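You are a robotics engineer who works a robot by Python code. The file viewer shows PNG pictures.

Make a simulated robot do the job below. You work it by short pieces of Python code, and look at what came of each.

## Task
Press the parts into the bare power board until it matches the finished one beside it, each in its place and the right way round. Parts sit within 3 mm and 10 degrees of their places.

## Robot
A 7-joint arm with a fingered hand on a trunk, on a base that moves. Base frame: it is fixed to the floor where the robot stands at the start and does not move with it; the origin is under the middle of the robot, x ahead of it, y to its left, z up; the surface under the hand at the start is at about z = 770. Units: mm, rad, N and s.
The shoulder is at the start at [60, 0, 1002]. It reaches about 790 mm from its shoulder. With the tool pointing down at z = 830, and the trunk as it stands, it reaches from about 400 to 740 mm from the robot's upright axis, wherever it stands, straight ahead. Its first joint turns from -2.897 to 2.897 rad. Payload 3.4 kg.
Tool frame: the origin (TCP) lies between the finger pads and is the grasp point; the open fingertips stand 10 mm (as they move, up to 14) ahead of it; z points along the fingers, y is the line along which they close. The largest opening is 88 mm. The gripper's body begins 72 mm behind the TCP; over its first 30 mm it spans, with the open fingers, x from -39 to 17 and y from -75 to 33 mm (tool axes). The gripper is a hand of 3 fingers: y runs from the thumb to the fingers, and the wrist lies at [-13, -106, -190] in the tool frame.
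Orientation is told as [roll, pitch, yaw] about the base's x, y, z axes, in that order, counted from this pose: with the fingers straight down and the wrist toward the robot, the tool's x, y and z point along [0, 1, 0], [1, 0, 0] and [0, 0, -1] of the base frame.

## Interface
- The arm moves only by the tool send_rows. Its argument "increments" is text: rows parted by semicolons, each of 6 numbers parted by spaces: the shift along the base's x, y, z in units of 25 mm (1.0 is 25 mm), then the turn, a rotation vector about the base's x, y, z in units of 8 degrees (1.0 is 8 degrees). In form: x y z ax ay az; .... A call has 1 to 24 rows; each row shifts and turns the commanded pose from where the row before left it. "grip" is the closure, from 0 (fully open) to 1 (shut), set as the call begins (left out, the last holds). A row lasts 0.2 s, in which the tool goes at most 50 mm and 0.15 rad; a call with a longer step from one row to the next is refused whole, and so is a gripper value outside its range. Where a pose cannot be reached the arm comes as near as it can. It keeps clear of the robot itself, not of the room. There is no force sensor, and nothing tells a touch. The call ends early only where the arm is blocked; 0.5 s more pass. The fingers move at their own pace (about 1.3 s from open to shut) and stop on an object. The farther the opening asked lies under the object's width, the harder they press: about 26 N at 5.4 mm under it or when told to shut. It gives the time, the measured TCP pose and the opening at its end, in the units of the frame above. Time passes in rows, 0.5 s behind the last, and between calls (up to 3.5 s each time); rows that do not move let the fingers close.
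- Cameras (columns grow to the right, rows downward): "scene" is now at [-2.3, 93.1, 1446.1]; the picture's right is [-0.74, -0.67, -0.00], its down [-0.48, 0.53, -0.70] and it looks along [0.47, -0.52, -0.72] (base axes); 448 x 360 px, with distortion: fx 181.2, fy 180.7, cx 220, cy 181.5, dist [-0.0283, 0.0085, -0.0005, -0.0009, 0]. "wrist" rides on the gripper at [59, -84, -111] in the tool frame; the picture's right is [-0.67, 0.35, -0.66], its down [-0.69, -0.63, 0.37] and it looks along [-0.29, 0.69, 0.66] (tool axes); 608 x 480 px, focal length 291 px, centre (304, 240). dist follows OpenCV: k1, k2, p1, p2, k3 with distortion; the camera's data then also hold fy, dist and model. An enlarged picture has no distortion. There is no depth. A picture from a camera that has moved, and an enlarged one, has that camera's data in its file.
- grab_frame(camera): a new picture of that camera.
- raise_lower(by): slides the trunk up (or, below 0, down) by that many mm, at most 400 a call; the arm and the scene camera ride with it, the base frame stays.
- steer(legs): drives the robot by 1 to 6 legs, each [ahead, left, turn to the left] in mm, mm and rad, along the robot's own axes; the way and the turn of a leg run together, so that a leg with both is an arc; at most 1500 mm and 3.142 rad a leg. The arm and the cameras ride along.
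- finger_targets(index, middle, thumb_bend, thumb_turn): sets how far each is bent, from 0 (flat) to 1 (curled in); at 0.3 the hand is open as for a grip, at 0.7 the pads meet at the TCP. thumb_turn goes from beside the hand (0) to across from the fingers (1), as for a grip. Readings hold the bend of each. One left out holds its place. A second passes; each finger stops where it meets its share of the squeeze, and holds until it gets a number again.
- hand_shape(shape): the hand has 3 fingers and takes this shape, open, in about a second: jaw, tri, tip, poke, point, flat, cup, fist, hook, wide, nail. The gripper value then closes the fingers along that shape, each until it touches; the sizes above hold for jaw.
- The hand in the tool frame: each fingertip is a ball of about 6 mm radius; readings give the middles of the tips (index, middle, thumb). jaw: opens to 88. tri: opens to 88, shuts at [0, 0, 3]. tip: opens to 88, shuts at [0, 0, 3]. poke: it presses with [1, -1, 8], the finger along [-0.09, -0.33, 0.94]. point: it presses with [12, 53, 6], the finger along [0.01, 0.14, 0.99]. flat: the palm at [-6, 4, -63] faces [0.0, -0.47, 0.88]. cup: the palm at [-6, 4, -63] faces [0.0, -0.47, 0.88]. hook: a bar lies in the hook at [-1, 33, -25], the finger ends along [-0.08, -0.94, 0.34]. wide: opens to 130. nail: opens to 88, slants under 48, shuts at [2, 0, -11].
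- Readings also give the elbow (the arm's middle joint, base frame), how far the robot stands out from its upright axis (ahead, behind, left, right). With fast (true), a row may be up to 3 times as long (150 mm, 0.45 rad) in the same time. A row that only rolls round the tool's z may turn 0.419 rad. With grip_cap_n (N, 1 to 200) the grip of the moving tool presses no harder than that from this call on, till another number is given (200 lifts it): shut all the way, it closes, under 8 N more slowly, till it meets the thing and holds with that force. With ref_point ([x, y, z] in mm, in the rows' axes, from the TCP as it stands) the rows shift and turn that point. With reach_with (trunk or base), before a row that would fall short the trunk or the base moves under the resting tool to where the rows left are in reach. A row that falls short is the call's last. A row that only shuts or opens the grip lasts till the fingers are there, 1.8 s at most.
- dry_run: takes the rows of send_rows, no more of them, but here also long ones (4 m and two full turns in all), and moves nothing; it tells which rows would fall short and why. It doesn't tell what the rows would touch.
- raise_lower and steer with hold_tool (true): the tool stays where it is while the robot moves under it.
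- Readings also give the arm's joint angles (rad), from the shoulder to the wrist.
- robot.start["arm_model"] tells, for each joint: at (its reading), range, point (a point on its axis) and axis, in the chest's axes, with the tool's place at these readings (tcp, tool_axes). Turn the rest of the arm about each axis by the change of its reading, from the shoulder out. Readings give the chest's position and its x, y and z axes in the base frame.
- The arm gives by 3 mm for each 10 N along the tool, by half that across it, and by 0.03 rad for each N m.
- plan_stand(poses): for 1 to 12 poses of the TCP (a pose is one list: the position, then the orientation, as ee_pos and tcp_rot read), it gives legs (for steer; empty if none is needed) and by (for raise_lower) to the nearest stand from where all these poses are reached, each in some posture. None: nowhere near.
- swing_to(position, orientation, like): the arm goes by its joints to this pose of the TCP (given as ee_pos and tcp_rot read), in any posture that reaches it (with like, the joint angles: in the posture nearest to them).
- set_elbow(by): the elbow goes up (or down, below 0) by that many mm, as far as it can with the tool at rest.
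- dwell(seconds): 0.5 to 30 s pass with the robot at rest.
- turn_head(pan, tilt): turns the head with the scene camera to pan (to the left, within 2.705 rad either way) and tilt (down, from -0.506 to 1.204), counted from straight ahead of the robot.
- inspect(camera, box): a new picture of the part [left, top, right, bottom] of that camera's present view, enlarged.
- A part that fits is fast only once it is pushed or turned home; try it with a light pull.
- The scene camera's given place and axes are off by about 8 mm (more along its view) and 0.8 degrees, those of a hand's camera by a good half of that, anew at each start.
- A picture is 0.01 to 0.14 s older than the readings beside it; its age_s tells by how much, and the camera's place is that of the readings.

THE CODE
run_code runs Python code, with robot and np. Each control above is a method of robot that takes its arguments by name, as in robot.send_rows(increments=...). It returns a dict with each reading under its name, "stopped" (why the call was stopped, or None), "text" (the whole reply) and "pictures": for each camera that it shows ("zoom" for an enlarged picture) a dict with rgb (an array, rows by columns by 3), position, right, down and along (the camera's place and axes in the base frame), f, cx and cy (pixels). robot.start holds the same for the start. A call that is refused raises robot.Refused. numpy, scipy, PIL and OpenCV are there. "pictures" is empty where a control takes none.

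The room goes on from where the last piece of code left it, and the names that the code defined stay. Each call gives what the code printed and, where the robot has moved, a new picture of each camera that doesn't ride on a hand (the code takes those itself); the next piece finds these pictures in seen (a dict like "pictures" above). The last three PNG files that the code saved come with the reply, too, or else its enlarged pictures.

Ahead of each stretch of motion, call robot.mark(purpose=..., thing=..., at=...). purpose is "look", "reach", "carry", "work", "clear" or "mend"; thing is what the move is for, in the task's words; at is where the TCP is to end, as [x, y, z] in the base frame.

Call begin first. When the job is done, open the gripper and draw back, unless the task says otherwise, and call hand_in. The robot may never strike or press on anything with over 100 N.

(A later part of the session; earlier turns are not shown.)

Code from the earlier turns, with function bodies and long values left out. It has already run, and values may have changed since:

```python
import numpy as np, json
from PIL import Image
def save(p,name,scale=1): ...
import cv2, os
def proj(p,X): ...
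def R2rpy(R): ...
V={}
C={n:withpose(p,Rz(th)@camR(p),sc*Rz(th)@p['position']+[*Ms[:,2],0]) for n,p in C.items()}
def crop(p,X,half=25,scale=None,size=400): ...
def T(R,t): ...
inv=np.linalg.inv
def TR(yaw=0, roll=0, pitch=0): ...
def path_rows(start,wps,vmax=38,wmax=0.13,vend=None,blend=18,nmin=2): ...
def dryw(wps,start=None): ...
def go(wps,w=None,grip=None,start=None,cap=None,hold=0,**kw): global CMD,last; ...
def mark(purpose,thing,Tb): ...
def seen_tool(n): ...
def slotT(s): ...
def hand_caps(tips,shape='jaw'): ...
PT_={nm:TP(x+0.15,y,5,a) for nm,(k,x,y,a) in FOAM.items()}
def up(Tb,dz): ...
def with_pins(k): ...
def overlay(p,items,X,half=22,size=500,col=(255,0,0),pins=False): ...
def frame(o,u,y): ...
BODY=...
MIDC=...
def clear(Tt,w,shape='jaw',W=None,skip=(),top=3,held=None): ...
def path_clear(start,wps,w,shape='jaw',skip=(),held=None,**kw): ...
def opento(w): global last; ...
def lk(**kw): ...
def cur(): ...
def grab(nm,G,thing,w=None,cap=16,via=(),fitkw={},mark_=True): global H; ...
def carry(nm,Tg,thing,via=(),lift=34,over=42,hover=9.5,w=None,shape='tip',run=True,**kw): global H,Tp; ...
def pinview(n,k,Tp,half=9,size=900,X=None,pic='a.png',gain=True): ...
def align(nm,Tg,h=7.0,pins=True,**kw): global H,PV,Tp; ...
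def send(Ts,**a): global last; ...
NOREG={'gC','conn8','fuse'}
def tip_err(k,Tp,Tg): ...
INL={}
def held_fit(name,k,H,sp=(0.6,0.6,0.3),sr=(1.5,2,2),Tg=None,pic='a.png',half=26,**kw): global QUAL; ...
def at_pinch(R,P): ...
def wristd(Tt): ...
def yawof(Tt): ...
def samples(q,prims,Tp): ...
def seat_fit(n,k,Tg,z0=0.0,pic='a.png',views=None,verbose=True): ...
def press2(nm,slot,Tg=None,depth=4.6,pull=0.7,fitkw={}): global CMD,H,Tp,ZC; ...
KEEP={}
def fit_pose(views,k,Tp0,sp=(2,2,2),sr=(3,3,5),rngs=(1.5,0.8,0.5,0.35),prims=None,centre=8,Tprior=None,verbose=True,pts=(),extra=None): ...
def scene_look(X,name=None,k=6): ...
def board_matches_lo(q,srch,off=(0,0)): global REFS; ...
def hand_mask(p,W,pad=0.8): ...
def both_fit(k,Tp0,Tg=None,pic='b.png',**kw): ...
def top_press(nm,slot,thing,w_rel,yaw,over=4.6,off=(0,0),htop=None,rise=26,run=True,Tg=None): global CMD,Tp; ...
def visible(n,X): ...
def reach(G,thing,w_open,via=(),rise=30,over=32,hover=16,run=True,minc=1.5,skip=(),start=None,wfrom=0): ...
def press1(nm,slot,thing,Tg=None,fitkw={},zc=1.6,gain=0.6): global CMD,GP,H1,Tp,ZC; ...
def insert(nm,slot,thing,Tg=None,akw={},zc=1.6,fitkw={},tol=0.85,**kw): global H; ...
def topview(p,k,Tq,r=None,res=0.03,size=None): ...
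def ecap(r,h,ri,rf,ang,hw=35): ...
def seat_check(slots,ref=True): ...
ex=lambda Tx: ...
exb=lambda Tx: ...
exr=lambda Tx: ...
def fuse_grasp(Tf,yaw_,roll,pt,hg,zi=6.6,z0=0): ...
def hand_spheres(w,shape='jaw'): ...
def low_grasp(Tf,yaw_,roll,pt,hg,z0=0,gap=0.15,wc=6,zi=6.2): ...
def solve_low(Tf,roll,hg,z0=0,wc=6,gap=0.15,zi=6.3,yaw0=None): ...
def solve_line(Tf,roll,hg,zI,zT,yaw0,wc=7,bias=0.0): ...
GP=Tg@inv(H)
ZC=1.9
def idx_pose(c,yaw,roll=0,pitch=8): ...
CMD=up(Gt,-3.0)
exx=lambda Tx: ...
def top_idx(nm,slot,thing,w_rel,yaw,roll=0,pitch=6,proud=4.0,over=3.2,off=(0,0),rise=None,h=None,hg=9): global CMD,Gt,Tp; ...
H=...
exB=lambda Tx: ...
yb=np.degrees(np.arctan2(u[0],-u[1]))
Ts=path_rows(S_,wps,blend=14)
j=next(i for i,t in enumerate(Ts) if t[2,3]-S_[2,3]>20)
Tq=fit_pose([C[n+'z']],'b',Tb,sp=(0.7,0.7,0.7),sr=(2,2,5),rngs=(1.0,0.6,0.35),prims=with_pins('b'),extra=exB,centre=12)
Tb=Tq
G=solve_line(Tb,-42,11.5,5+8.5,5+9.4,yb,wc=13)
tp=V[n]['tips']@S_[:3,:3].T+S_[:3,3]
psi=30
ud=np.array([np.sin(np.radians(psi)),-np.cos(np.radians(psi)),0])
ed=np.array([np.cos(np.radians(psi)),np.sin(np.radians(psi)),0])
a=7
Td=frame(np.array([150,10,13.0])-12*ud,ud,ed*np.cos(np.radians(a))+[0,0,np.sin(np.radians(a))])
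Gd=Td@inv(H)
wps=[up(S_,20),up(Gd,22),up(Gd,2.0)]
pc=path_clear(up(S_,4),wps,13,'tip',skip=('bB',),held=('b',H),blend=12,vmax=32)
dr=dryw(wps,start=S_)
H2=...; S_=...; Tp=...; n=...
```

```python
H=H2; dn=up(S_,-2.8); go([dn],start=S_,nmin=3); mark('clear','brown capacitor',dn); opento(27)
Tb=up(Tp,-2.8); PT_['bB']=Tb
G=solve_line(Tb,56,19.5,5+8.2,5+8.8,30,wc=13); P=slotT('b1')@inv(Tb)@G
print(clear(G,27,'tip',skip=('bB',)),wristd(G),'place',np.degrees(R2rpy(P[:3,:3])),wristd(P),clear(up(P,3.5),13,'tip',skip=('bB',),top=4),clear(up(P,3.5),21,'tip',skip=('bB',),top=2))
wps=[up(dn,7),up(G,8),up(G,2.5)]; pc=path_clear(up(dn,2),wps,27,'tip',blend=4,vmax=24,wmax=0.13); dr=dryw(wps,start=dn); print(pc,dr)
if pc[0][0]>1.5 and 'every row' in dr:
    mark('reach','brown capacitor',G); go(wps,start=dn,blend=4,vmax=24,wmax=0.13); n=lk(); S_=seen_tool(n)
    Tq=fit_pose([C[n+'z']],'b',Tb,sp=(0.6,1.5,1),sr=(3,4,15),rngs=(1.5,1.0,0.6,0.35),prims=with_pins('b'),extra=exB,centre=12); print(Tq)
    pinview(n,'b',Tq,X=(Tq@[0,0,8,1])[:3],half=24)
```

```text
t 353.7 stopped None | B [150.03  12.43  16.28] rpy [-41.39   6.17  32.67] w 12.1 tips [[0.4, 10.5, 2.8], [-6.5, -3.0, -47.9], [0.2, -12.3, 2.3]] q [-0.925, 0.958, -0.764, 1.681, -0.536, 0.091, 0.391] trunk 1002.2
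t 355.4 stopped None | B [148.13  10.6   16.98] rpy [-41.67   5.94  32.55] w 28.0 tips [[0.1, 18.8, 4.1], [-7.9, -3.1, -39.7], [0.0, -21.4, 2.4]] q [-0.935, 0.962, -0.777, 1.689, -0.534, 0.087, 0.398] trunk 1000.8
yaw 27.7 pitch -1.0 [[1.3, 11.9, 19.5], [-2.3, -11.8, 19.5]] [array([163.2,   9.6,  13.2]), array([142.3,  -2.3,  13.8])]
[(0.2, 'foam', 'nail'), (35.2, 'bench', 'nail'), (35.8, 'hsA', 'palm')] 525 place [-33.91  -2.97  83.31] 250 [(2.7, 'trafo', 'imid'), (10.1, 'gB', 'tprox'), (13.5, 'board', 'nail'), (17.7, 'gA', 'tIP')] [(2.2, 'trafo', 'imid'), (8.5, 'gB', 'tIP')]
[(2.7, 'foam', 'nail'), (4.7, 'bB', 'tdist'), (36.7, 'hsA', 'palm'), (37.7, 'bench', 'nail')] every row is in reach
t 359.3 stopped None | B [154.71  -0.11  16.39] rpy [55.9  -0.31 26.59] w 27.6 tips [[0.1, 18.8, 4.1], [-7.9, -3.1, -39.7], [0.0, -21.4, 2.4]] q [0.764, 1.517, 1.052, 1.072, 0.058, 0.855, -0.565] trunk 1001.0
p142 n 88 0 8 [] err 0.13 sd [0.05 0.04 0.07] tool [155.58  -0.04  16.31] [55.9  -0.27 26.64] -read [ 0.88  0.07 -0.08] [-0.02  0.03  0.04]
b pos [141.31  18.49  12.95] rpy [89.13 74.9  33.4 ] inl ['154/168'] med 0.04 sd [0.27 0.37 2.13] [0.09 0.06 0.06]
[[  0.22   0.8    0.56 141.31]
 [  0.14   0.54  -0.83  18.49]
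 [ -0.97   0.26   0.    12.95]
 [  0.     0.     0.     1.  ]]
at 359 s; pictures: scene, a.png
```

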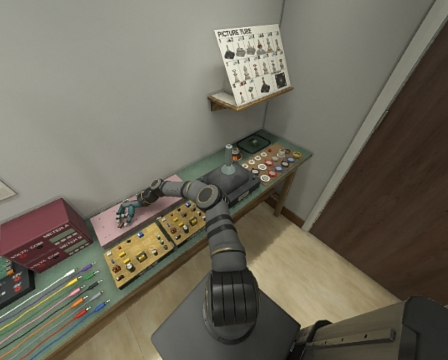

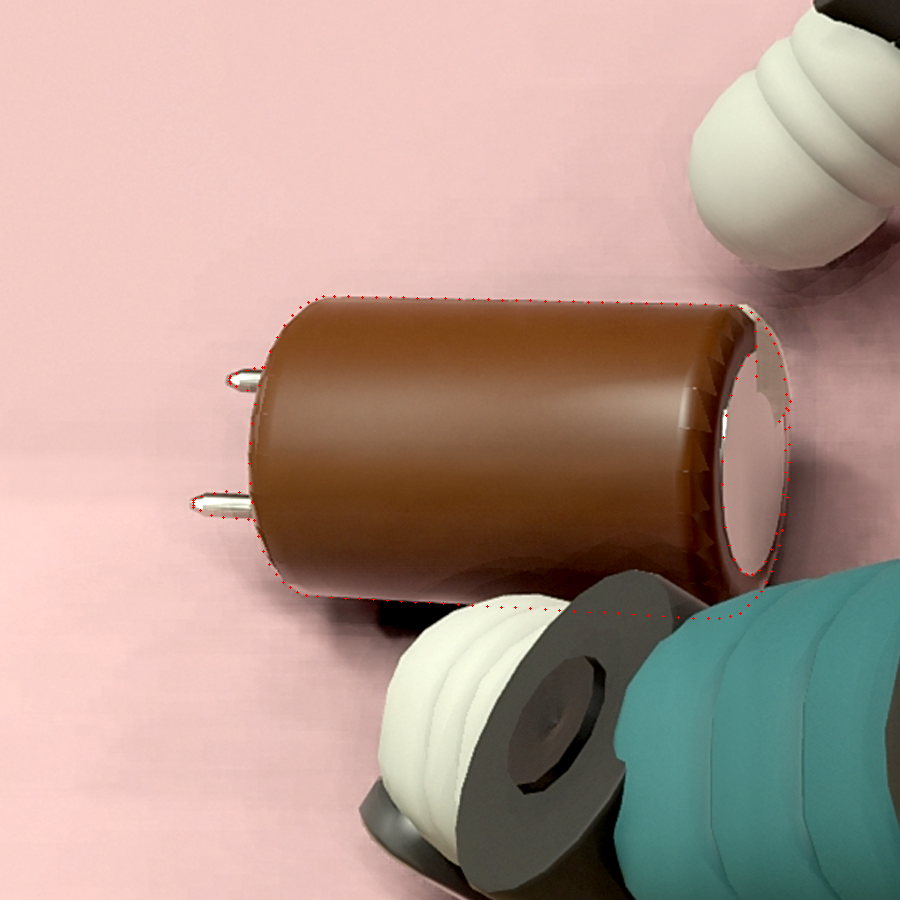

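```python
Tb=Tq; PT_['bB']=Tb
for roll,hg,zI in ((56,19.5,8.2),(56,21,9.2),(62,21,9.0),(66,21,8.8),(66,20,8.8)):
    G=solve_line(Tb,roll,hg,5+zI,5+(8.8 if roll<60 else 8.3),33,wc=13); P=slotT('b1')@inv(Tb)@G
    print(roll,hg,clear(G,27,'tip',skip=('bB',)),wristd(G),'\n    place',np.degrees(R2rpy(P[:3,:3])),wristd(P),clear(up(P,3.2),13,'tip',skip=('bB',),top=3),clear(up(P,3.2),21,'tip',skip=('bB',),top=1))
```

```text
yaw 32.1 pitch -1.0 [[3.0, 11.7, 19.5], [-3.9, -11.4, 19.5]] [array([162.2,   9.1,  13.2]), array([142.3,  -4.4,  13.8])]
56 19.5 [(0.2, 'foam', 'nail'), (32.8, 'hsA', 'palm'), (35.2, 'bench', 'nail')] 540 
    place [-33.8   -2.97  75.46] 237 [(4.6, 'trafo', 'imid'), (10.9, 'gB', 'tprox'), (13.2, 'board', 'nail')] [(4.6, 'trafo', 'imid')]
yaw 35.7 pitch -5.3 [[2.0, 11.9, 21.0], [-3.9, -11.4, 21.0]] [array([163.1,   7.9,  14.2]), array([143.2,  -5.6,  13.8])]
56 21 [(-0.3, 'foam', 'nail'), (33.6, 'hsA', 'palm'), (34.7, 'bench', 'nail')] 539 
    place [-33.81  -2.97  77.84] 240 [(4.5, 'trafo', 'imid'), (11.8, 'gB', 'tIP'), (14.7, 'board', 'nail')] [(4.3, 'trafo', 'imid')]
yaw 37.4 pitch -7.1 [[2.2, 11.9, 21.0], [-3.4, -11.5, 21.0]] [array([163.1,   7.9,  14. ]), array([143.2,  -5.6,  13.3])]
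62 21 [(-0.3, 'foam', 'nail'), (28.7, 'hsA', 'palm'), (34.7, 'bench', 'nail')] 549 
    place [-27.77  -3.17  78.23] 257 [(5.7, 'trafo', 'imid'), (12.0, 'gB', 'tIP'), (14.5, 'board', 'nail')] [(5.6, 'trafo', 'imid')]
yaw 36.9 pitch -6.5 [[2.4, 11.8, 21.0], [-3.4, -11.5, 21.0]] [array([163.1,   7.9,  13.8]), array([143.2,  -5.6,  13.3])]
66 21 [(0.2, 'foam', 'tdist'), (25.2, 'hsA', 'palm'), (35.2, 'bench', 'tdist')] 556 
    place [-23.79  -3.27  77.53] 267 [(6.7, 'trafo', 'imid'), (12.2, 'gB', 'tIP'), (14.5, 'board', 'nail')] [(6.6, 'trafo', 'imid')]
yaw 36.9 pitch -6.5 [[2.4, 11.8, 20.0], [-3.4, -11.5, 20.0]] [array([162.5,   8.7,  13.8]), array([142.6,  -4.8,  13.3])]
66 20 [(0.2, 'foam', 'tdist'), (25.7, 'hsA', 'palm'), (35.2, 'bench', 'tdist')] 556 
    place [-23.79  -3.27  77.53] 267 [(6.2, 'trafo', 'imid'), (11.5, 'gB', 'tIP'), (13.5, 'board', 'nail')] [(6.0, 'trafo', 'imid')]
at 359 s; pictures: none, as the robot has not moved
```

```python
G=solve_line(Tb,61,19.5,5+8.0,5+8.6,33,wc=13); Tg=slotT('b1')
Tp=grab('bB',G,'brown capacitor',cap=8,fitkw=dict(sp=(0.6,1.0,0.6),sr=(3,3,15),prims=with_pins('b'),centre=12,extra=lambda Tx:exB(Tx)*0.4))
n=cur(); S_=seen_tool(n); tp=V[n]['tips']@S_[:3,:3].T+S_[:3,3]; print('in part',(np.c_[tp,np.ones(3)]@inv(Tp).T)[[0,2],:3],S_[:3,3]-G[:3,3]); print(Tp)
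P=Tg@inv(H); print('place',np.degrees(R2rpy(P[:3,:3])),wristd(P),clear(up(P,3.2),13,'tip',skip=('bB',),top=3))
H2=carry('bB',Tg,'brown capacitor',lift=36,over=44,hover=9.5,run=False)
pinview(n,'b',Tp,X=(Tp@[0,0,8,1])[:3],half=22)
```

```text
yaw 31.7 pitch -0.6 [[3.2, 11.6, 19.5], [-3.7, -11.5, 19.5]] [array([162.2,   9.1,  13. ]), array([142.3,  -4.4,  13.6])]
t 361.2 stopped None | B [152.57   0.95  12.69] rpy [61.   -0.42 31.24] w 26.9 tips [[0.1, 18.8, 4.1], [-7.9, -3.1, -39.7], [-0.9, -19.5, 3.3]] q [0.674, 1.611, 1.066, 0.85, 0.075, 1.063, -0.581] trunk 1001.0
t 362.8 stopped None | B [153.08   1.81  13.49] rpy [61.   -0.42 31.24] w 12.5 tips [[0.2, 10.9, 2.5], [-7.0, -2.8, -44.7], [1.4, -13.5, 2.2]] q [0.675, 1.611, 1.066, 0.853, 0.077, 1.059, -0.583] trunk 1001.0
p143 n 94 0 8 [] err 0.14 sd [0.05 0.04 0.07] tool [153.4    1.71  13.47] [60.96 -0.4  31.27] -read [ 0.33 -0.1  -0.02] [-0.05 -0.    0.03]
b pos [141.66  18.04  12.83] rpy [86.05 75.63 31.29] inl ['126/143'] med 0.04 sd [0.32 0.37 1.89] [0.17 0.11 0.12]
  part in tool [ 9.19 -1.57 17.84] u [-0.47  0.07 -0.88] y [ 0.24  0.97 -0.06]
in part [[  3.41  10.74  18.56]
 [ -3.64 -12.57  16.62]] [-0.7   1.39 -0.64]
[[  0.21   0.79   0.58 141.66]
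 [  0.13   0.56  -0.82  18.04]
 [ -0.97   0.25   0.02  12.83]
 [  0.     0.     0.     1.  ]]
place [-28.09  -3.86  76.  ] 253 [(5.4, 'trafo', 'imid'), (8.9, 'gB', 'tprox'), (10.7, 'board', 'nail')]
clear [(3.5, 'board', 'held'), (9.0, 'trafo', 'imid'), (12.3, 'foam', 'nail'), (12.9, 'gB', 'tIP')]
every row is in reach
NOT RUN
at 363 s; pictures: scene, b.png, a.png
```

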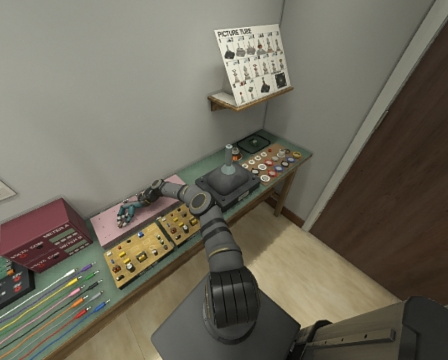

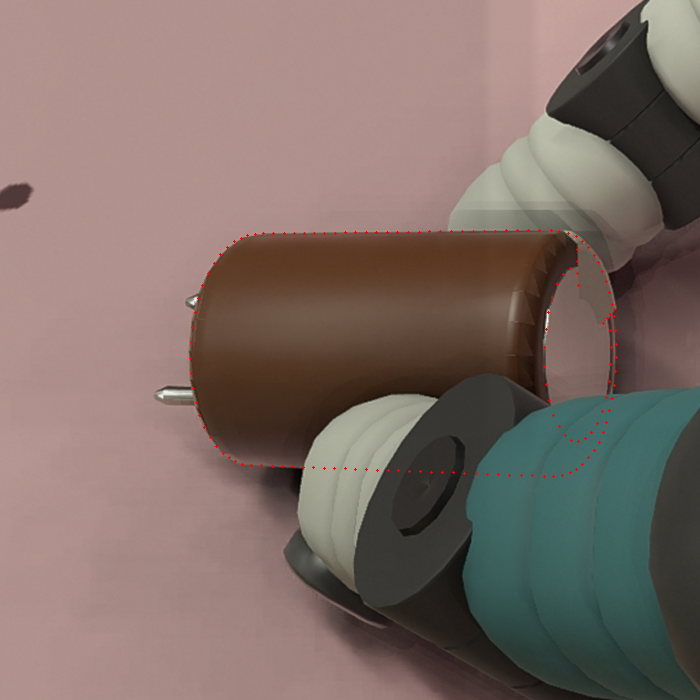

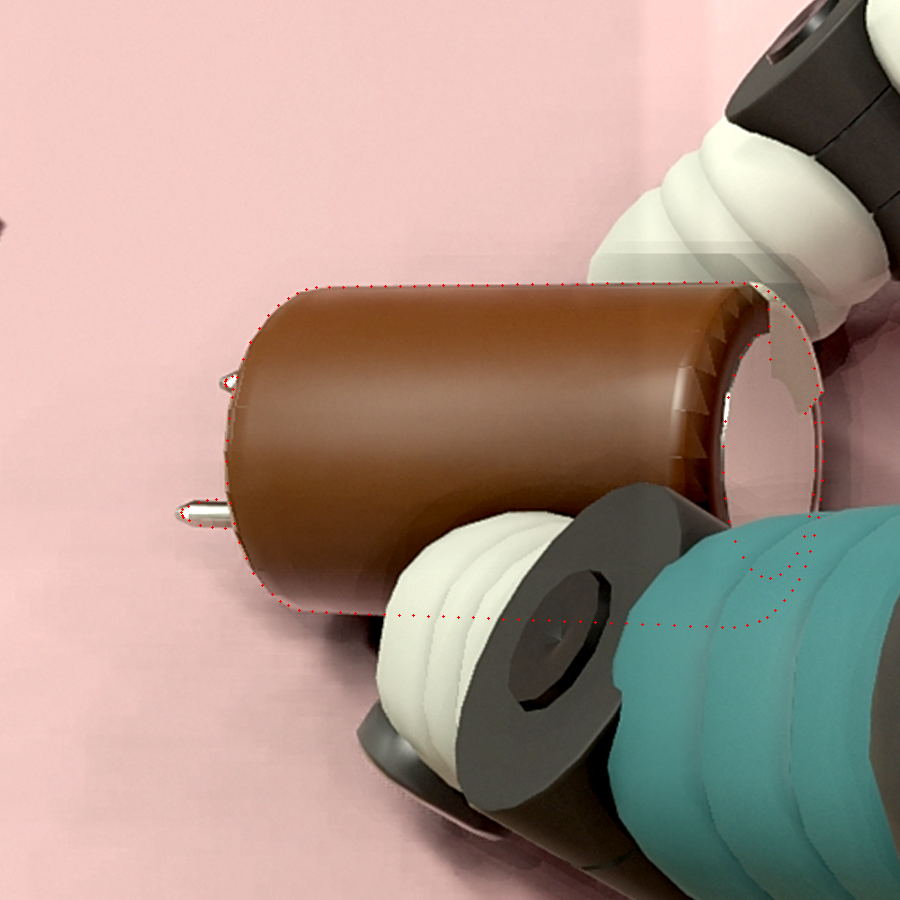

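```python
H2=carry('bB',Tg,'brown capacitor',lift=40,over=46,hover=9.5,sp=(0.5,0.5,0.5),sr=(3,3,4),prims=with_pins('b'),centre=12)
pinview(cur(),'b',Tp,X=(Tp@[0,0,8,1])[:3],half=22)
try: Tq,H3=both_fit('b',Tp,Tg=Tg,centre=12)
except Exception as e_: H3=H2; print('no scene view')
```

```text
clear [(3.5, 'board', 'held'), (9.0, 'trafo', 'imid'), (12.4, 'foam', 'nail'), (12.9, 'gB', 'tIP')]
every row is in reach
t 367.5 stopped None | B [-20.37 -46.13  30.1 ] rpy [-27.76  -3.84  76.1 ] w 13.6 tips [[0.2, 10.9, 2.5], [-6.8, -1.3, -46.0], [1.4, -13.5, 2.2]] q [1.381, 0.75, 1.203, 2.482, -0.569, -0.11, -1.23] trunk 1000.9
p144 n 211 0 12 [] err 0.12 sd [0.02 0.02 0.03] tool [-20.63 -45.81  30.66] [-27.84  -4.02  76.07] -read [-0.26  0.32  0.56] [ 0.15 -0.12 -0.03]
b pos [-20.64 -45.66  10.37] rpy [ 2.23  0.07 -1.74] inl ['115/138'] med 0.05 sd [0.35 0.38 1.93] [0.24 0.15 0.16]
  quality 0.83 in-hand change [-0.16  0.35 -0.17] [ 2.02 -0.17 -1.82]
  pin tips minus holes [[-0.52, 0.57, 4.52], [-0.75, 0.58, 4.23]]
scene matches 82 err 0.07526012968508466
b pos [-20.78 -45.74  10.52] rpy [ 2.38 -0.15 -1.85] inl ['110/138', '7/13'] med 0.05 sd [0.36 0.4  1.72] [0.27 0.17 0.19]
  pin tips minus holes [[-0.63, 0.5, 4.68], [-0.87, 0.51, 4.37]]
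at 368 s; pictures: scene, a.png, b.png
```

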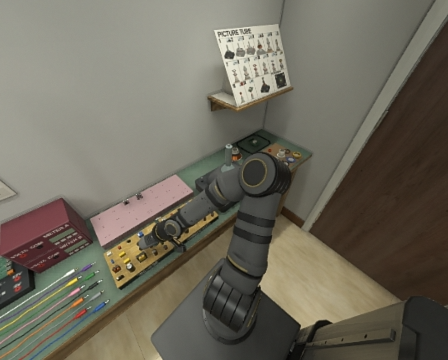

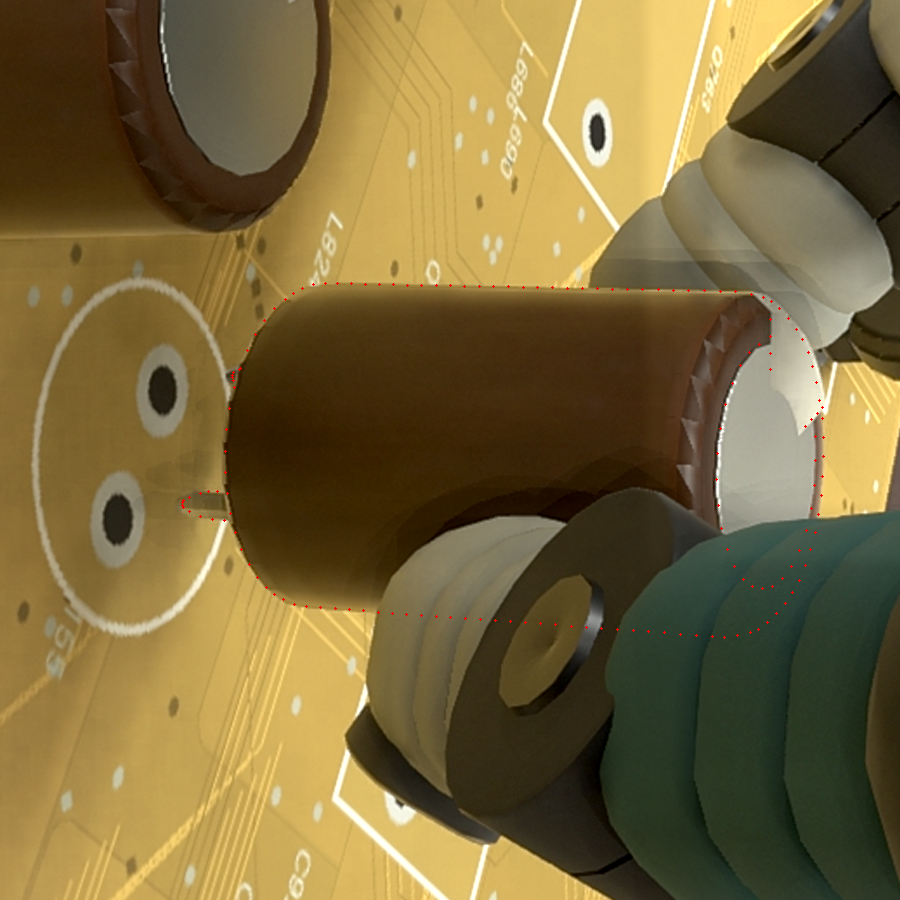

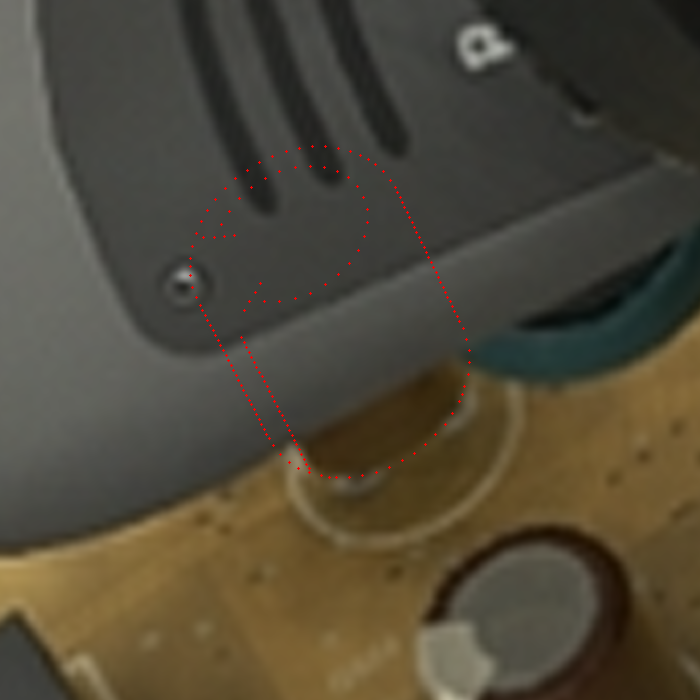

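```python
H=H3; INL['b']=0.8
for i in range(3):
    H=align('bB',Tg,h=7.3,prims=with_pins('b'),centre=12)
    if tip_err('b',Tp,Tg)<0.8 and QUAL>0.8: break
else: raise SystemExit
ok=press1('bB','b1','brown capacitor',zc=1.4,gain=0.7,fitkw=dict(centre=12,sr=(2,4,2))); print(ok,(seen_tool(cur())-CMD)[:3,3],clear(up(GP,-1.5),13,'tip',skip=('bB',)))
pinview(cur(),'b',Tp,X=(Tp@[0,0,6,1])[:3],half=22,pic='b.png')
```

```text
t 368.6 stopped None | B [-20.36 -44.52  27.3 ] rpy [-28.51  -1.61  77.76] w 13.7 tips [[0.2, 10.9, 2.5], [-6.8, -1.3, -46.0], [1.4, -13.5, 2.2]] q [1.332, 0.712, 1.18, 2.473, -0.565, -0.106, -1.236] trunk 1000.9
p145 n 212 0 9 [] err 0.12 sd [0.02 0.02 0.03] tool [-19.87 -45.17  27.67] [-28.52  -1.59  77.66] -read [ 0.48 -0.66  0.37] [-0.02 -0.01 -0.1 ]
b pos [-19.94 -46.15   7.56] rpy [-0.5  -0.17 -0.27] inl ['121/139'] med 0.05 sd [0.28 0.31 0.57] [0.17 0.11 0.11]
  quality 0.86 in-hand change [ 0.03 -0.15  0.01] [-0.36  0.14  0.01]
  pin tips minus holes [[0.1, -0.2, 1.52], [0.06, -0.2, 1.59]]
t 370.0 stopped None | B [-19.38 -46.02  23.1 ] rpy [-28.28  -1.89  77.99] w 11.4 tips [[0.2, 10.9, 2.5], [-6.6, -1.9, -47.9], [0.5, -11.6, 3.2]] q [1.323, 0.738, 1.159, 2.463, -0.581, -0.103, -1.246] trunk 1001.1
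p146 n 180 0 9 [] err 0.10 sd [0.02 0.03 0.04] tool [-19.89 -45.45  23.19] [-28.24  -1.85  78.12] -read [-0.52  0.57  0.09] [-0.03  0.05  0.13]
b pos [-19.29 -45.81   4.38] rpy [ 2.14 -3.13 -0.37] inl ['91/119'] med 0.06 sd [0.44 0.53 1.62] [0.26 0.17 0.19]
  quality 0.76 in-hand change [0.74 0.49 1.32] [ 2.31 -3.2  -0.51]
  pin tips minus holes [[1.05, 0.41, -1.46], [1.02, 0.41, -1.74]]
True [-0.01 -0.26  1.67] [(1.9, 'trafo', 'imid'), (6.5, 'board', 'nail'), (6.5, 'gB', 'tprox')]
at 370 s; pictures: scene, a.png, b.png
```

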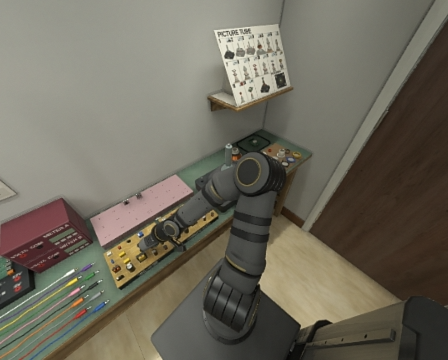

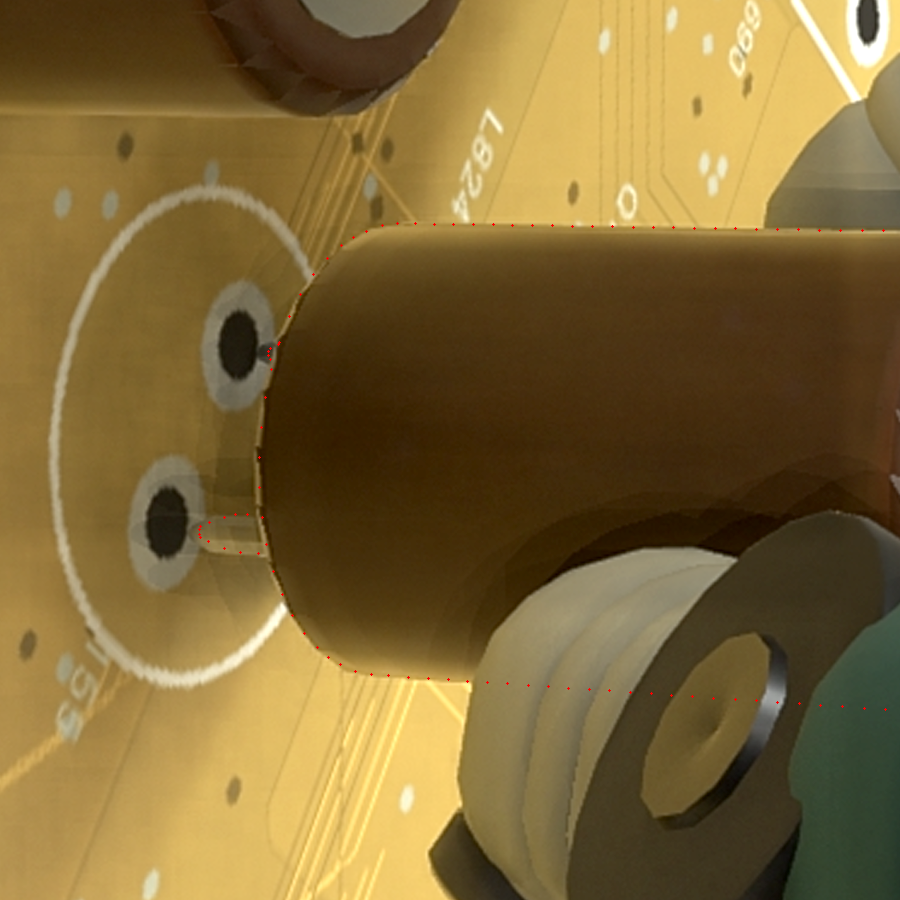

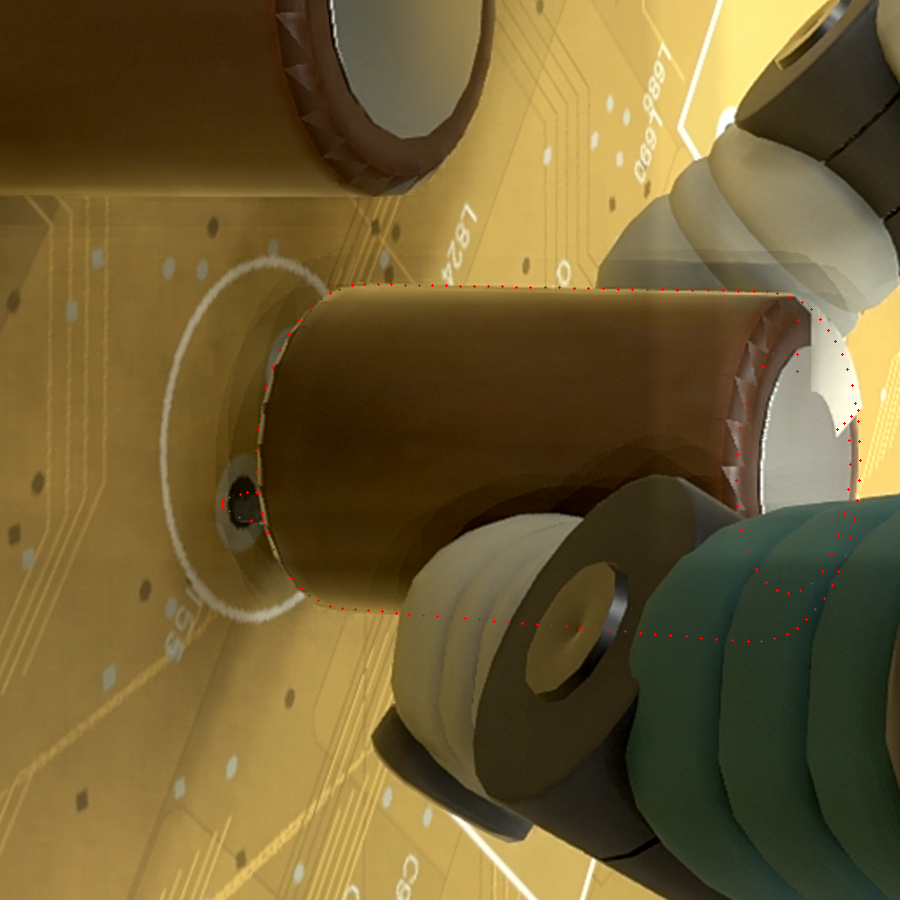

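```python
send([up(GP,z) for z in (ZC,-0.6,-2.6,-4.6,-4.6,-4.6)]); ZC=-4.6; CMD=up(GP,ZC); n=lk(k=2); S_=seen_tool(n); print('hand above command',(S_-CMD)[:3,3],clear(S_,13,'tip',skip=('bB',)))
Tp,ql=seat_fit(n,'b',Tg); pinview(n,'b',Tg,X=(Tg@[0,0,10,1])[:3],half=22,pic='b.png')
```

```text
t 371.1 stopped None | B [-20.13 -45.6   17.5 ] rpy [-28.45  -1.89  78.1 ] w 13.0 tips [[0.6, 10.5, 3.0], [-6.7, -2.3, -49.1], [-0.1, -12.4, 2.0]] q [1.292, 0.744, 1.126, 2.459, -0.581, -0.122, -1.251] trunk 1001.2
p147 n 155 0 11 [] err 0.12 sd [0.02 0.03 0.04] tool [-19.91 -45.01  18.02] [-28.3   -1.86  78.1 ] -read [0.21 0.59 0.52] [ 0.    0.16 -0.  ]
hand above command [-0.03  0.18  2.5 ] [(1.3, 'trafo', 'imid'), (6.0, 'board', 'nail'), (6.2, 'gB', 'tprox')]
SEAT b [-0.07  0.1   0.59] [-0.05 -0.55  1.57] quality 0.76
at 371 s; pictures: scene, a.png, b.png
```

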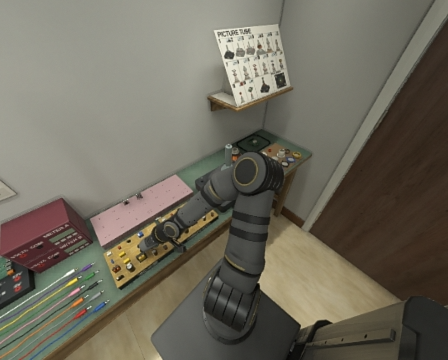

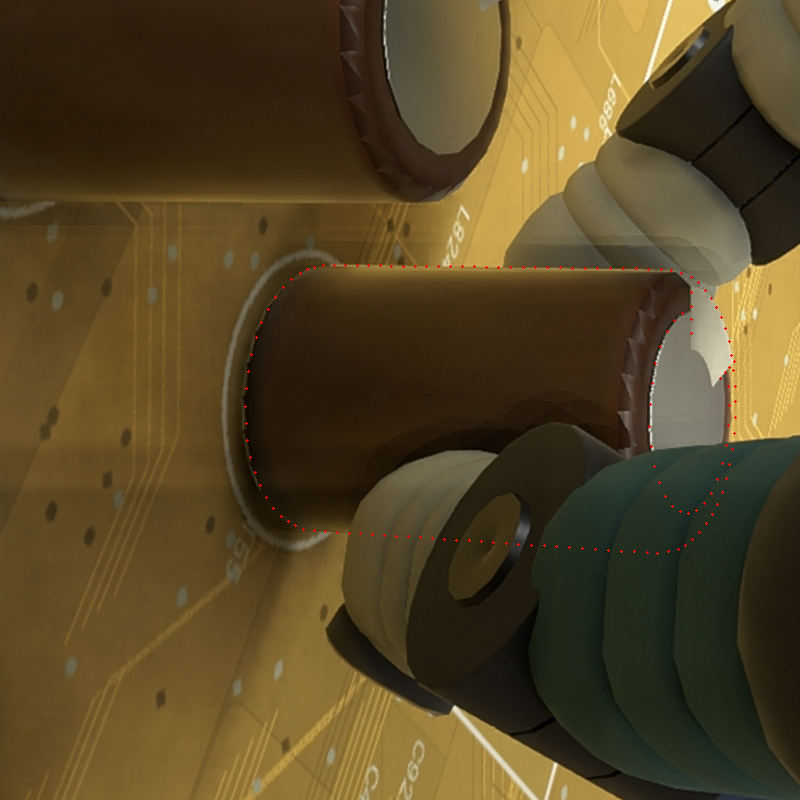

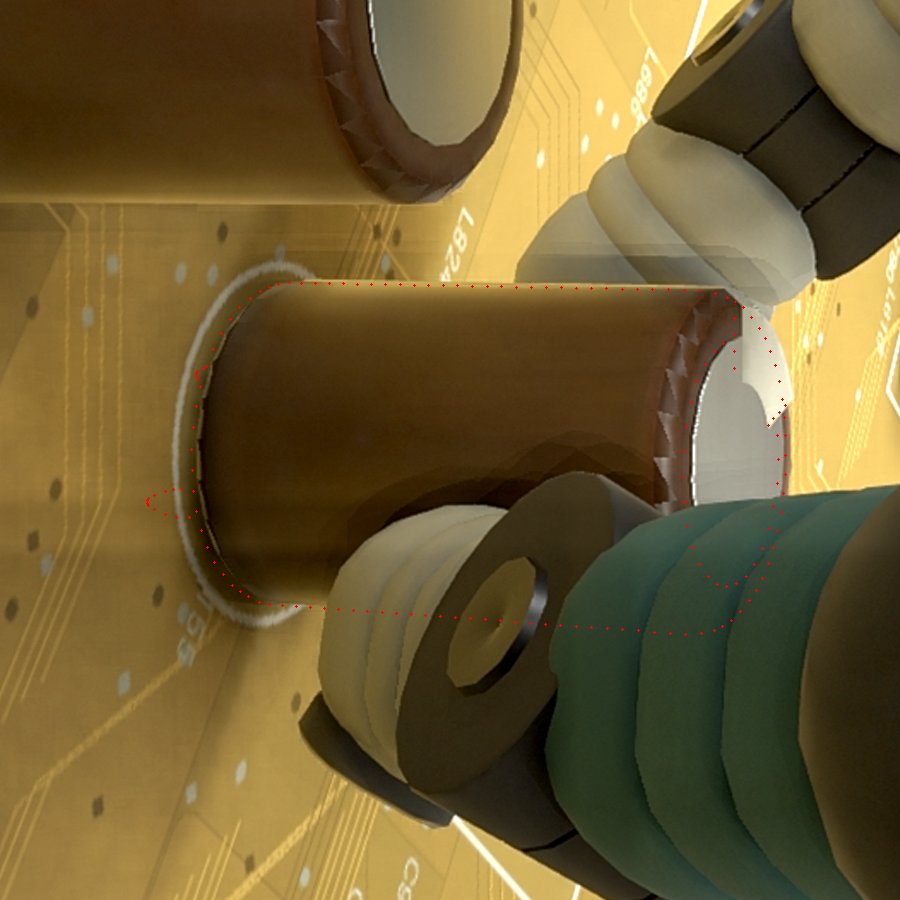

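```python
print(top_idx('bB','b1','brown capacitor',21,70,roll=0,proud=0.6,hg=15,over=3.4))
```

```text
[(1.5, 'trafo', 'imid'), (4.7, 'gB', 'tprox')] [(5.1, 'trafo', 'imid'), (9.1, 'gB', 'tIP')] [(16.5, 'trafo', 'imid'), (20.4, 'gB', 'tIP'), (20.6, 'bA', 'tdist')] every row is in reach
t 372.6 stopped None | B [-19.32 -47.32  18.5 ] rpy [-28.16  -1.84  78.1 ] w 20.7 tips [[0.1, 15.8, 2.6], [-7.5, -3.4, -42.8], [0.7, -17.0, 1.7]] q [1.299, 0.747, 1.129, 2.459, -0.586, -0.117, -1.251] trunk 1001.1
t 373.7 stopped None | B [-20.2  -45.91  43.9 ] rpy [-27.47  -1.49  77.76] w 20.8 tips [[0.1, 15.8, 2.6], [-7.2, -3.0, -40.1], [0.7, -17.0, 1.7]] q [1.415, 0.712, 1.288, 2.468, -0.564, -0.021, -1.203] trunk 1001.1
t 375.5 stopped None | B [-19.78 -49.58  40.2 ] rpy [-0.09  5.72 70.08] w 0.0 tips [[1.3, 2.8, 2.2], [-7.5, -3.6, -44.6], [0.3, -4.9, 2.7]] q [1.185, 0.771, 1.187, 2.135, -0.374, 0.511, -0.983] trunk 1001.1
p148 n 280 14 14 [] err 0.09 sd [0.03 0.04 0.04] tool [-18.88 -49.39  38.86] [-0.09  5.75 70.13] -read [ 0.9   0.19 -1.34] [-0.02  0.    0.05]
SEAT b [-0.02  0.04  0.82] [-0.11 -0.8   0.72] quality 0.89
t 376.8 stopped None | B [-19.72 -49.18  34.9 ] rpy [-0.2   5.44 70.02] w 0.0 tips [[2.5, 1.7, 2.4], [-7.1, -2.3, -48.2], [0.2, -5.9, 2.8]] q [1.175, 0.78, 1.173, 2.135, -0.379, 0.497, -0.984] trunk 1001.3
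p149 n 273 4 13 [] err 0.08 sd [0.03 0.04 0.04] tool [-18.95 -48.79  35.27] [-0.2   5.51 70.05] -read [0.77 0.39 0.37] [-0.06  0.02  0.03]
SEAT b [ 0.01 -0.01 -0.59] [-0.23 -0.12 -1.  ] quality 0.88
hand above command [0.66 0.55 4.95]
True
at 377 s; pictures: scene, b.png, a.png
```

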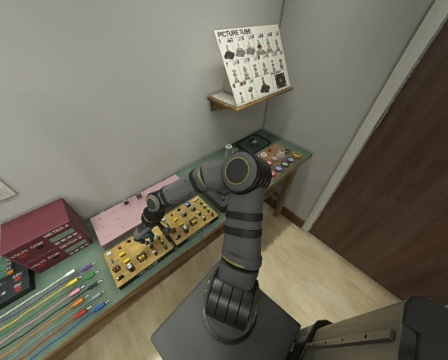

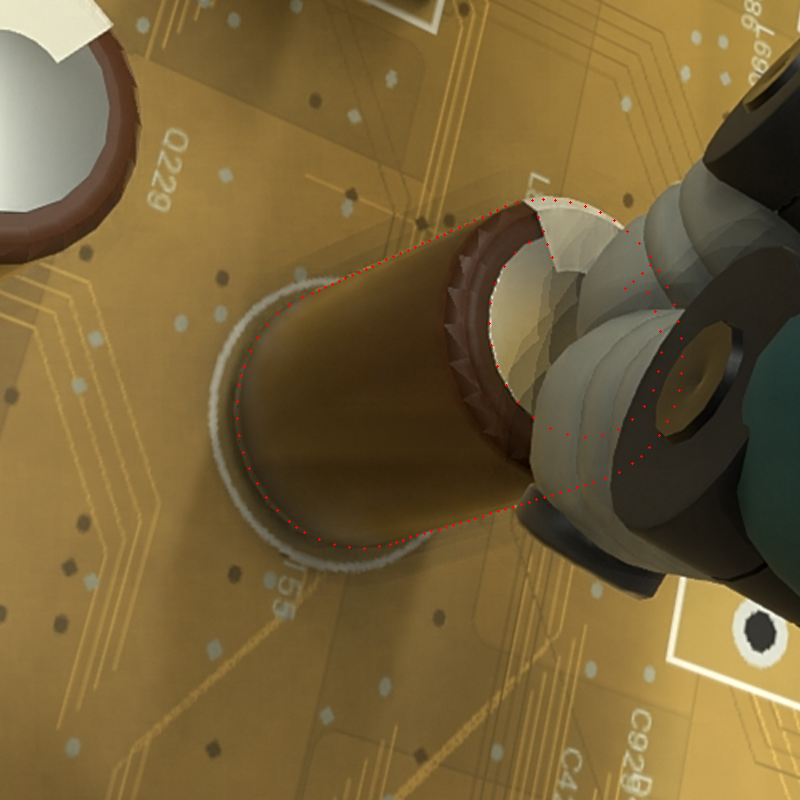

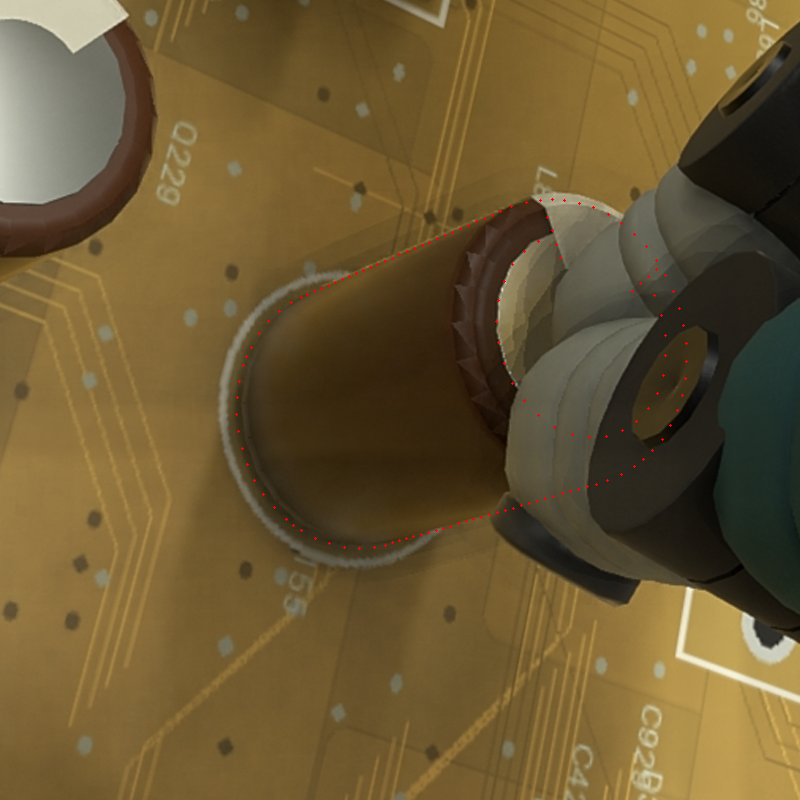

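```python
Tc=PT_['conn8']; qs=scene_look(Tc[:3,3]); save(overlay(qs,[('conn8',Tc)],Tc[:3,3]+[-10,0,-3],half=45,size=900,pins=True),'a.png')
print(qs['position'], MIDC, [(b[0],b[1],b[2],b[3]) for b in BODY])
for w in (88,70):
    print(w)
    for l in hand_caps([[0,w/2+5.8,3],[0,w/2+5.8,3],[0,-w/2-6.5,2.6]])[:4]: print('  ',l)
for nm in ('p37','p73'):
    print(nm,KEEP[nm]['position'])
```

```text
scene matches 76 err 0.05986245085826898
[-437.7   -45.32  674.68] [(array([-12.,  23., -62.]), array([-12.,  28., -31.]), 8.3), (array([-12.,  28., -31.]), array([-11.,   8., -22.]), 7.3), (array([-11.,   8., -22.]), array([-10.,  -2., -35.]), 6.5)] [('adapter', array([ -12.7,  -48.8, -114. ]), array([-12.7, -30.8, -90. ]), 27), ('flange', array([ -12.7,  -63.8, -134. ]), array([ -12.7,  -78.8, -154. ]), 39), ('wrist', array([ -12.7, -105.8, -190. ]), array([ -12.7, -105.8, -190. ]), 55), ('cam', array([  58.98,  -89.86, -112.63]), array([  58.98,  -89.86, -112.63]), 20), ('strut', array([  58.98,  -89.86, -112.63]), array([  17.3,  -63.8, -134. ]), 8), ('palm', array([ -2.,  15., -72.]), array([ -4., -20., -92.]), 22)]
88
   (array([ 0. , 49.8,  3. ]), array([ 0. , 49.8,  3. ]), 6.0)
   (array([ 0. , 49.8,  3. ]), array([  0.6 ,  41.6 , -13.18]), 6.0)
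   (array([  0.6 ,  41.6 , -13.18]), array([  2.25,  31.25, -31.5 ]), 7.3)
   (array([  2.25,  31.25, -31.5 ]), array([  3.75,  23.  , -62.  ]), 8.3)
70
   (array([ 0. , 40.8,  3. ]), array([ 0. , 40.8,  3. ]), 6.0)
   (array([ 0. , 40.8,  3. ]), array([  0.6 ,  37.1 , -11.83]), 6.0)
   (array([  0.6 ,  37.1 , -11.83]), array([  2.25,  30.89, -31.5 ]), 7.3)
   (array([  2.25,  30.89, -31.5 ]), array([  3.75,  23.  , -62.  ]), 8.3)
p37 [103.22   3.46 140.29]
p73 [ 122.86 -277.54  104.77]
at 377 s; pictures: a.png
```

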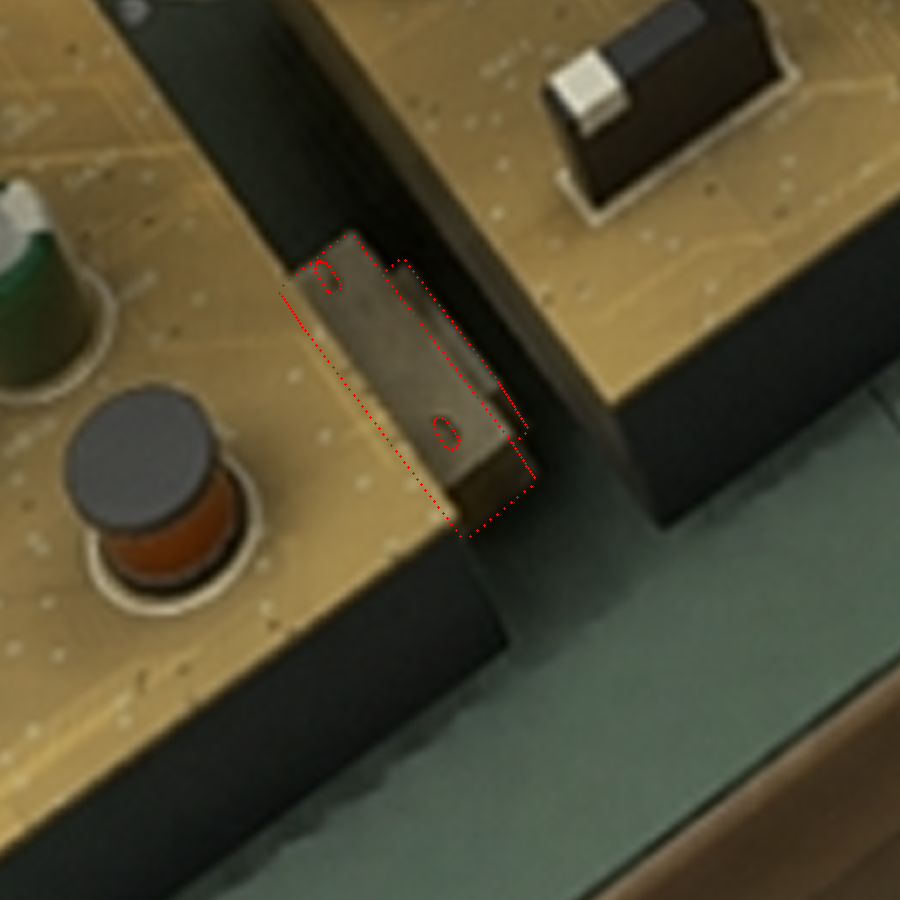

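```python
IO=np.array([0,49.8,3.0])
def gap_pose(x,z,yaw=180,pitch=24,y=-115.2,roll=0): R=TR(yaw,roll,pitch); return T(R,np.array([x,y,z])-R@IO)
for yaw,pitch in ((180,20),(180,26),(0,24)):
    print(yaw,pitch,wristd(gap_pose(-25,-20.5,yaw,pitch)),wristd(gap_pose(-64,-20.5,yaw,pitch)))
    print('   ',path_clear(gap_pose(-25,25,yaw,pitch),[gap_pose(-25,-20.5,yaw,pitch),gap_pose(-64,-20.5,yaw,pitch),gap_pose(-62,30,yaw,pitch)],88,'tip',skip=('conn8',),blend=0))
for yaw in (180,):
    wps=[up(CMD,40),at_pinch(TR(125,0,15),[0,-85,80]),gap_pose(-25,30,yaw),gap_pose(-25,-20.5,yaw),gap_pose(-64,-20.5,yaw)]
    print(dryw(wps,start=CMD))
Tc2=T(np.eye(3),[-35,0,0])@PT_['conn8']
for roll in (-25,-30,-35):
    G=at_pinch(TR(90,roll,0),[-85.5,-113.8,-20.8]); print(roll,wristd(G),clear(G,20,'tip',skip=('conn8',),top=4),dryw([up(G,60),G],start=CMD))
```

```text
180 20 430 391
    [(1.0, 'board', 'imid'), (1.2, 'fin', 'imid'), (2.8, 'gB', 'mcurl'), (3.5, 'bench', 'itip')]
180 26 405 366
    [(1.0, 'board', 'imid'), (1.2, 'fin', 'imid'), (3.5, 'bench', 'itip'), (3.6, 'gB', 'mcurl')]
0 24 285 246
    [(-1.0, 'F_bridge', 'mcurl'), (-0.4, 'board', 'imid'), (2.6, 'fin', 'imid'), (3.5, 'bench', 'itip')]
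every row is in reach
-25 248 [(0.3, 'bench', 'nail'), (0.7, 'fin', 'tdist'), (1.5, 'board', 'itip'), (12.3, 'drum', 'mcurl')] every row is in reach
-30 236 [(0.3, 'bench', 'nail'), (0.3, 'fin', 'nail'), (1.5, 'board', 'itip'), (15.4, 'drum', 'mcurl')] would fall short: row 1, 2 (row 1: joint 4 at its end (1 is at the shoulder); short by 10.0 mm and 0.07 rad; another posture of the arm reaches the last pose; with reach_with the robot looks for a place from which the rows are in reach)
-35 227 [(-0.1, 'fin', 'nail'), (0.4, 'bench', 'nail'), (1.5, 'board', 'itip'), (18.5, 'drum', 'mcurl')] would fall short: row 1, 2 (row 1: joint 4 at its end (1 is at the shoulder); short by 22.0 mm and 0.157 rad; the last pose is in reach with the trunk moved by 50.0 mm; with reach_with the robot looks for a place from which the rows are in reach)
at 377 s; pictures: scene
```

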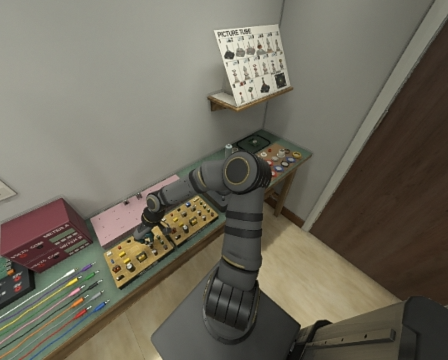

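```python
G0=gap_pose(-25,6); wps=[up(CMD,32),at_pinch(TR(125,0,14),[0,-85,78]),gap_pose(-25,42),G0]
pc=path_clear(up(CMD,25),wps,88,'tip',blend=14); dr=dryw(wps,start=CMD); print(pc,dr)
if pc[0][0]>3 and 'every row' in dr:
    mark('reach','8-pin connector',gap_pose(-25,-20.5)); Ts=path_rows(CMD,wps,blend=14); j=next(i for i,t in enumerate(Ts) if t[2,3]-CMD[2,3]>20); print(j,len(Ts))
    send(Ts[:j+1]); send(Ts[j:],grip=0.0); CMD=G0; n=lk(box=(0,0,608,480),close=False); S_=seen_tool(n)
    print(V[n]['tips'],(S_@np.r_[V[n]['tips'][0],1])[:3])
    qs=scene_look([-30,-116,10],k=4)
    def draw_hand(q,S_,w,names=None):
        Pp,Rr,Nn=hand_spheres(w,'tip'); Pw=Pp@S_[:3,:3].T+S_[:3,3]; im=q['rgb'].copy()
        for p,r,nn_ in list(zip(Pw,Rr,Nn))[::2]:
            if nn_ in (names or ('itip','idist','imid','iprox','mcurl')):
                u_,v_=proj(q,p); cv2.circle(im,(int(u_),int(v_)),int(r*q['f']/((p-q['position'])@q['along'])),(255,0,0) if nn_!='mcurl' else (0,255,255),1)
        return im
    Image.fromarray(draw_hand(crop(qs,[-25,-116,20],60,size=900),S_,88)).save('a.png')
    Image.fromarray(draw_hand(crop(C[n],[-25,-116,15],70,size=900),S_,88)).save('b.png')
```

```text
[(3.8, 'board', 'itip'), (5.1, 'fin', 'itip'), (11.7, 'F_choke', 'imid'), (16.6, 'conn8', 'itip')] every row is in reach
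2 20
t 377.9 stopped None | B [-19.13 -52.63  63.7 ] rpy [ 0.09  6.01 72.94] w 0.0 tips [[0.9, 3.2, 3.1], [-7.1, -2.3, -48.2], [0.5, -5.2, 2.9]] q [1.239, 0.752, 1.269, 2.105, -0.344, 0.616, -1.019] trunk 1001.1
t 381.8 stopped None | B [  18.96 -115.47   28.53] rpy [  0.23  24.15 179.92] w 77.0 tips [[0.0, 49.5, 1.5], [-6.6, -3.2, -39.8], [-0.2, -49.9, 0.9]] q [0.969, 1.072, 1.25, 1.782, -0.958, 1.36, -2.424] trunk 1001.5
p150 n 236 124 0 [] err 0.14 sd [0.04 0.02 0.02] tool [  18.69 -114.86   29.39] [  0.24  24.12 179.85] -read [-0.27  0.61  0.86] [-0.01  0.03 -0.08]
[[  0.   49.5   1.5]
 [ -6.6  -3.2 -39.8]
 [ -0.2 -49.9   0.9]] [ -25.88 -114.75    7.79]
scene matches 207 err 0.0716144133879766
at 389 s; pictures: scene, a.png, b.png
```

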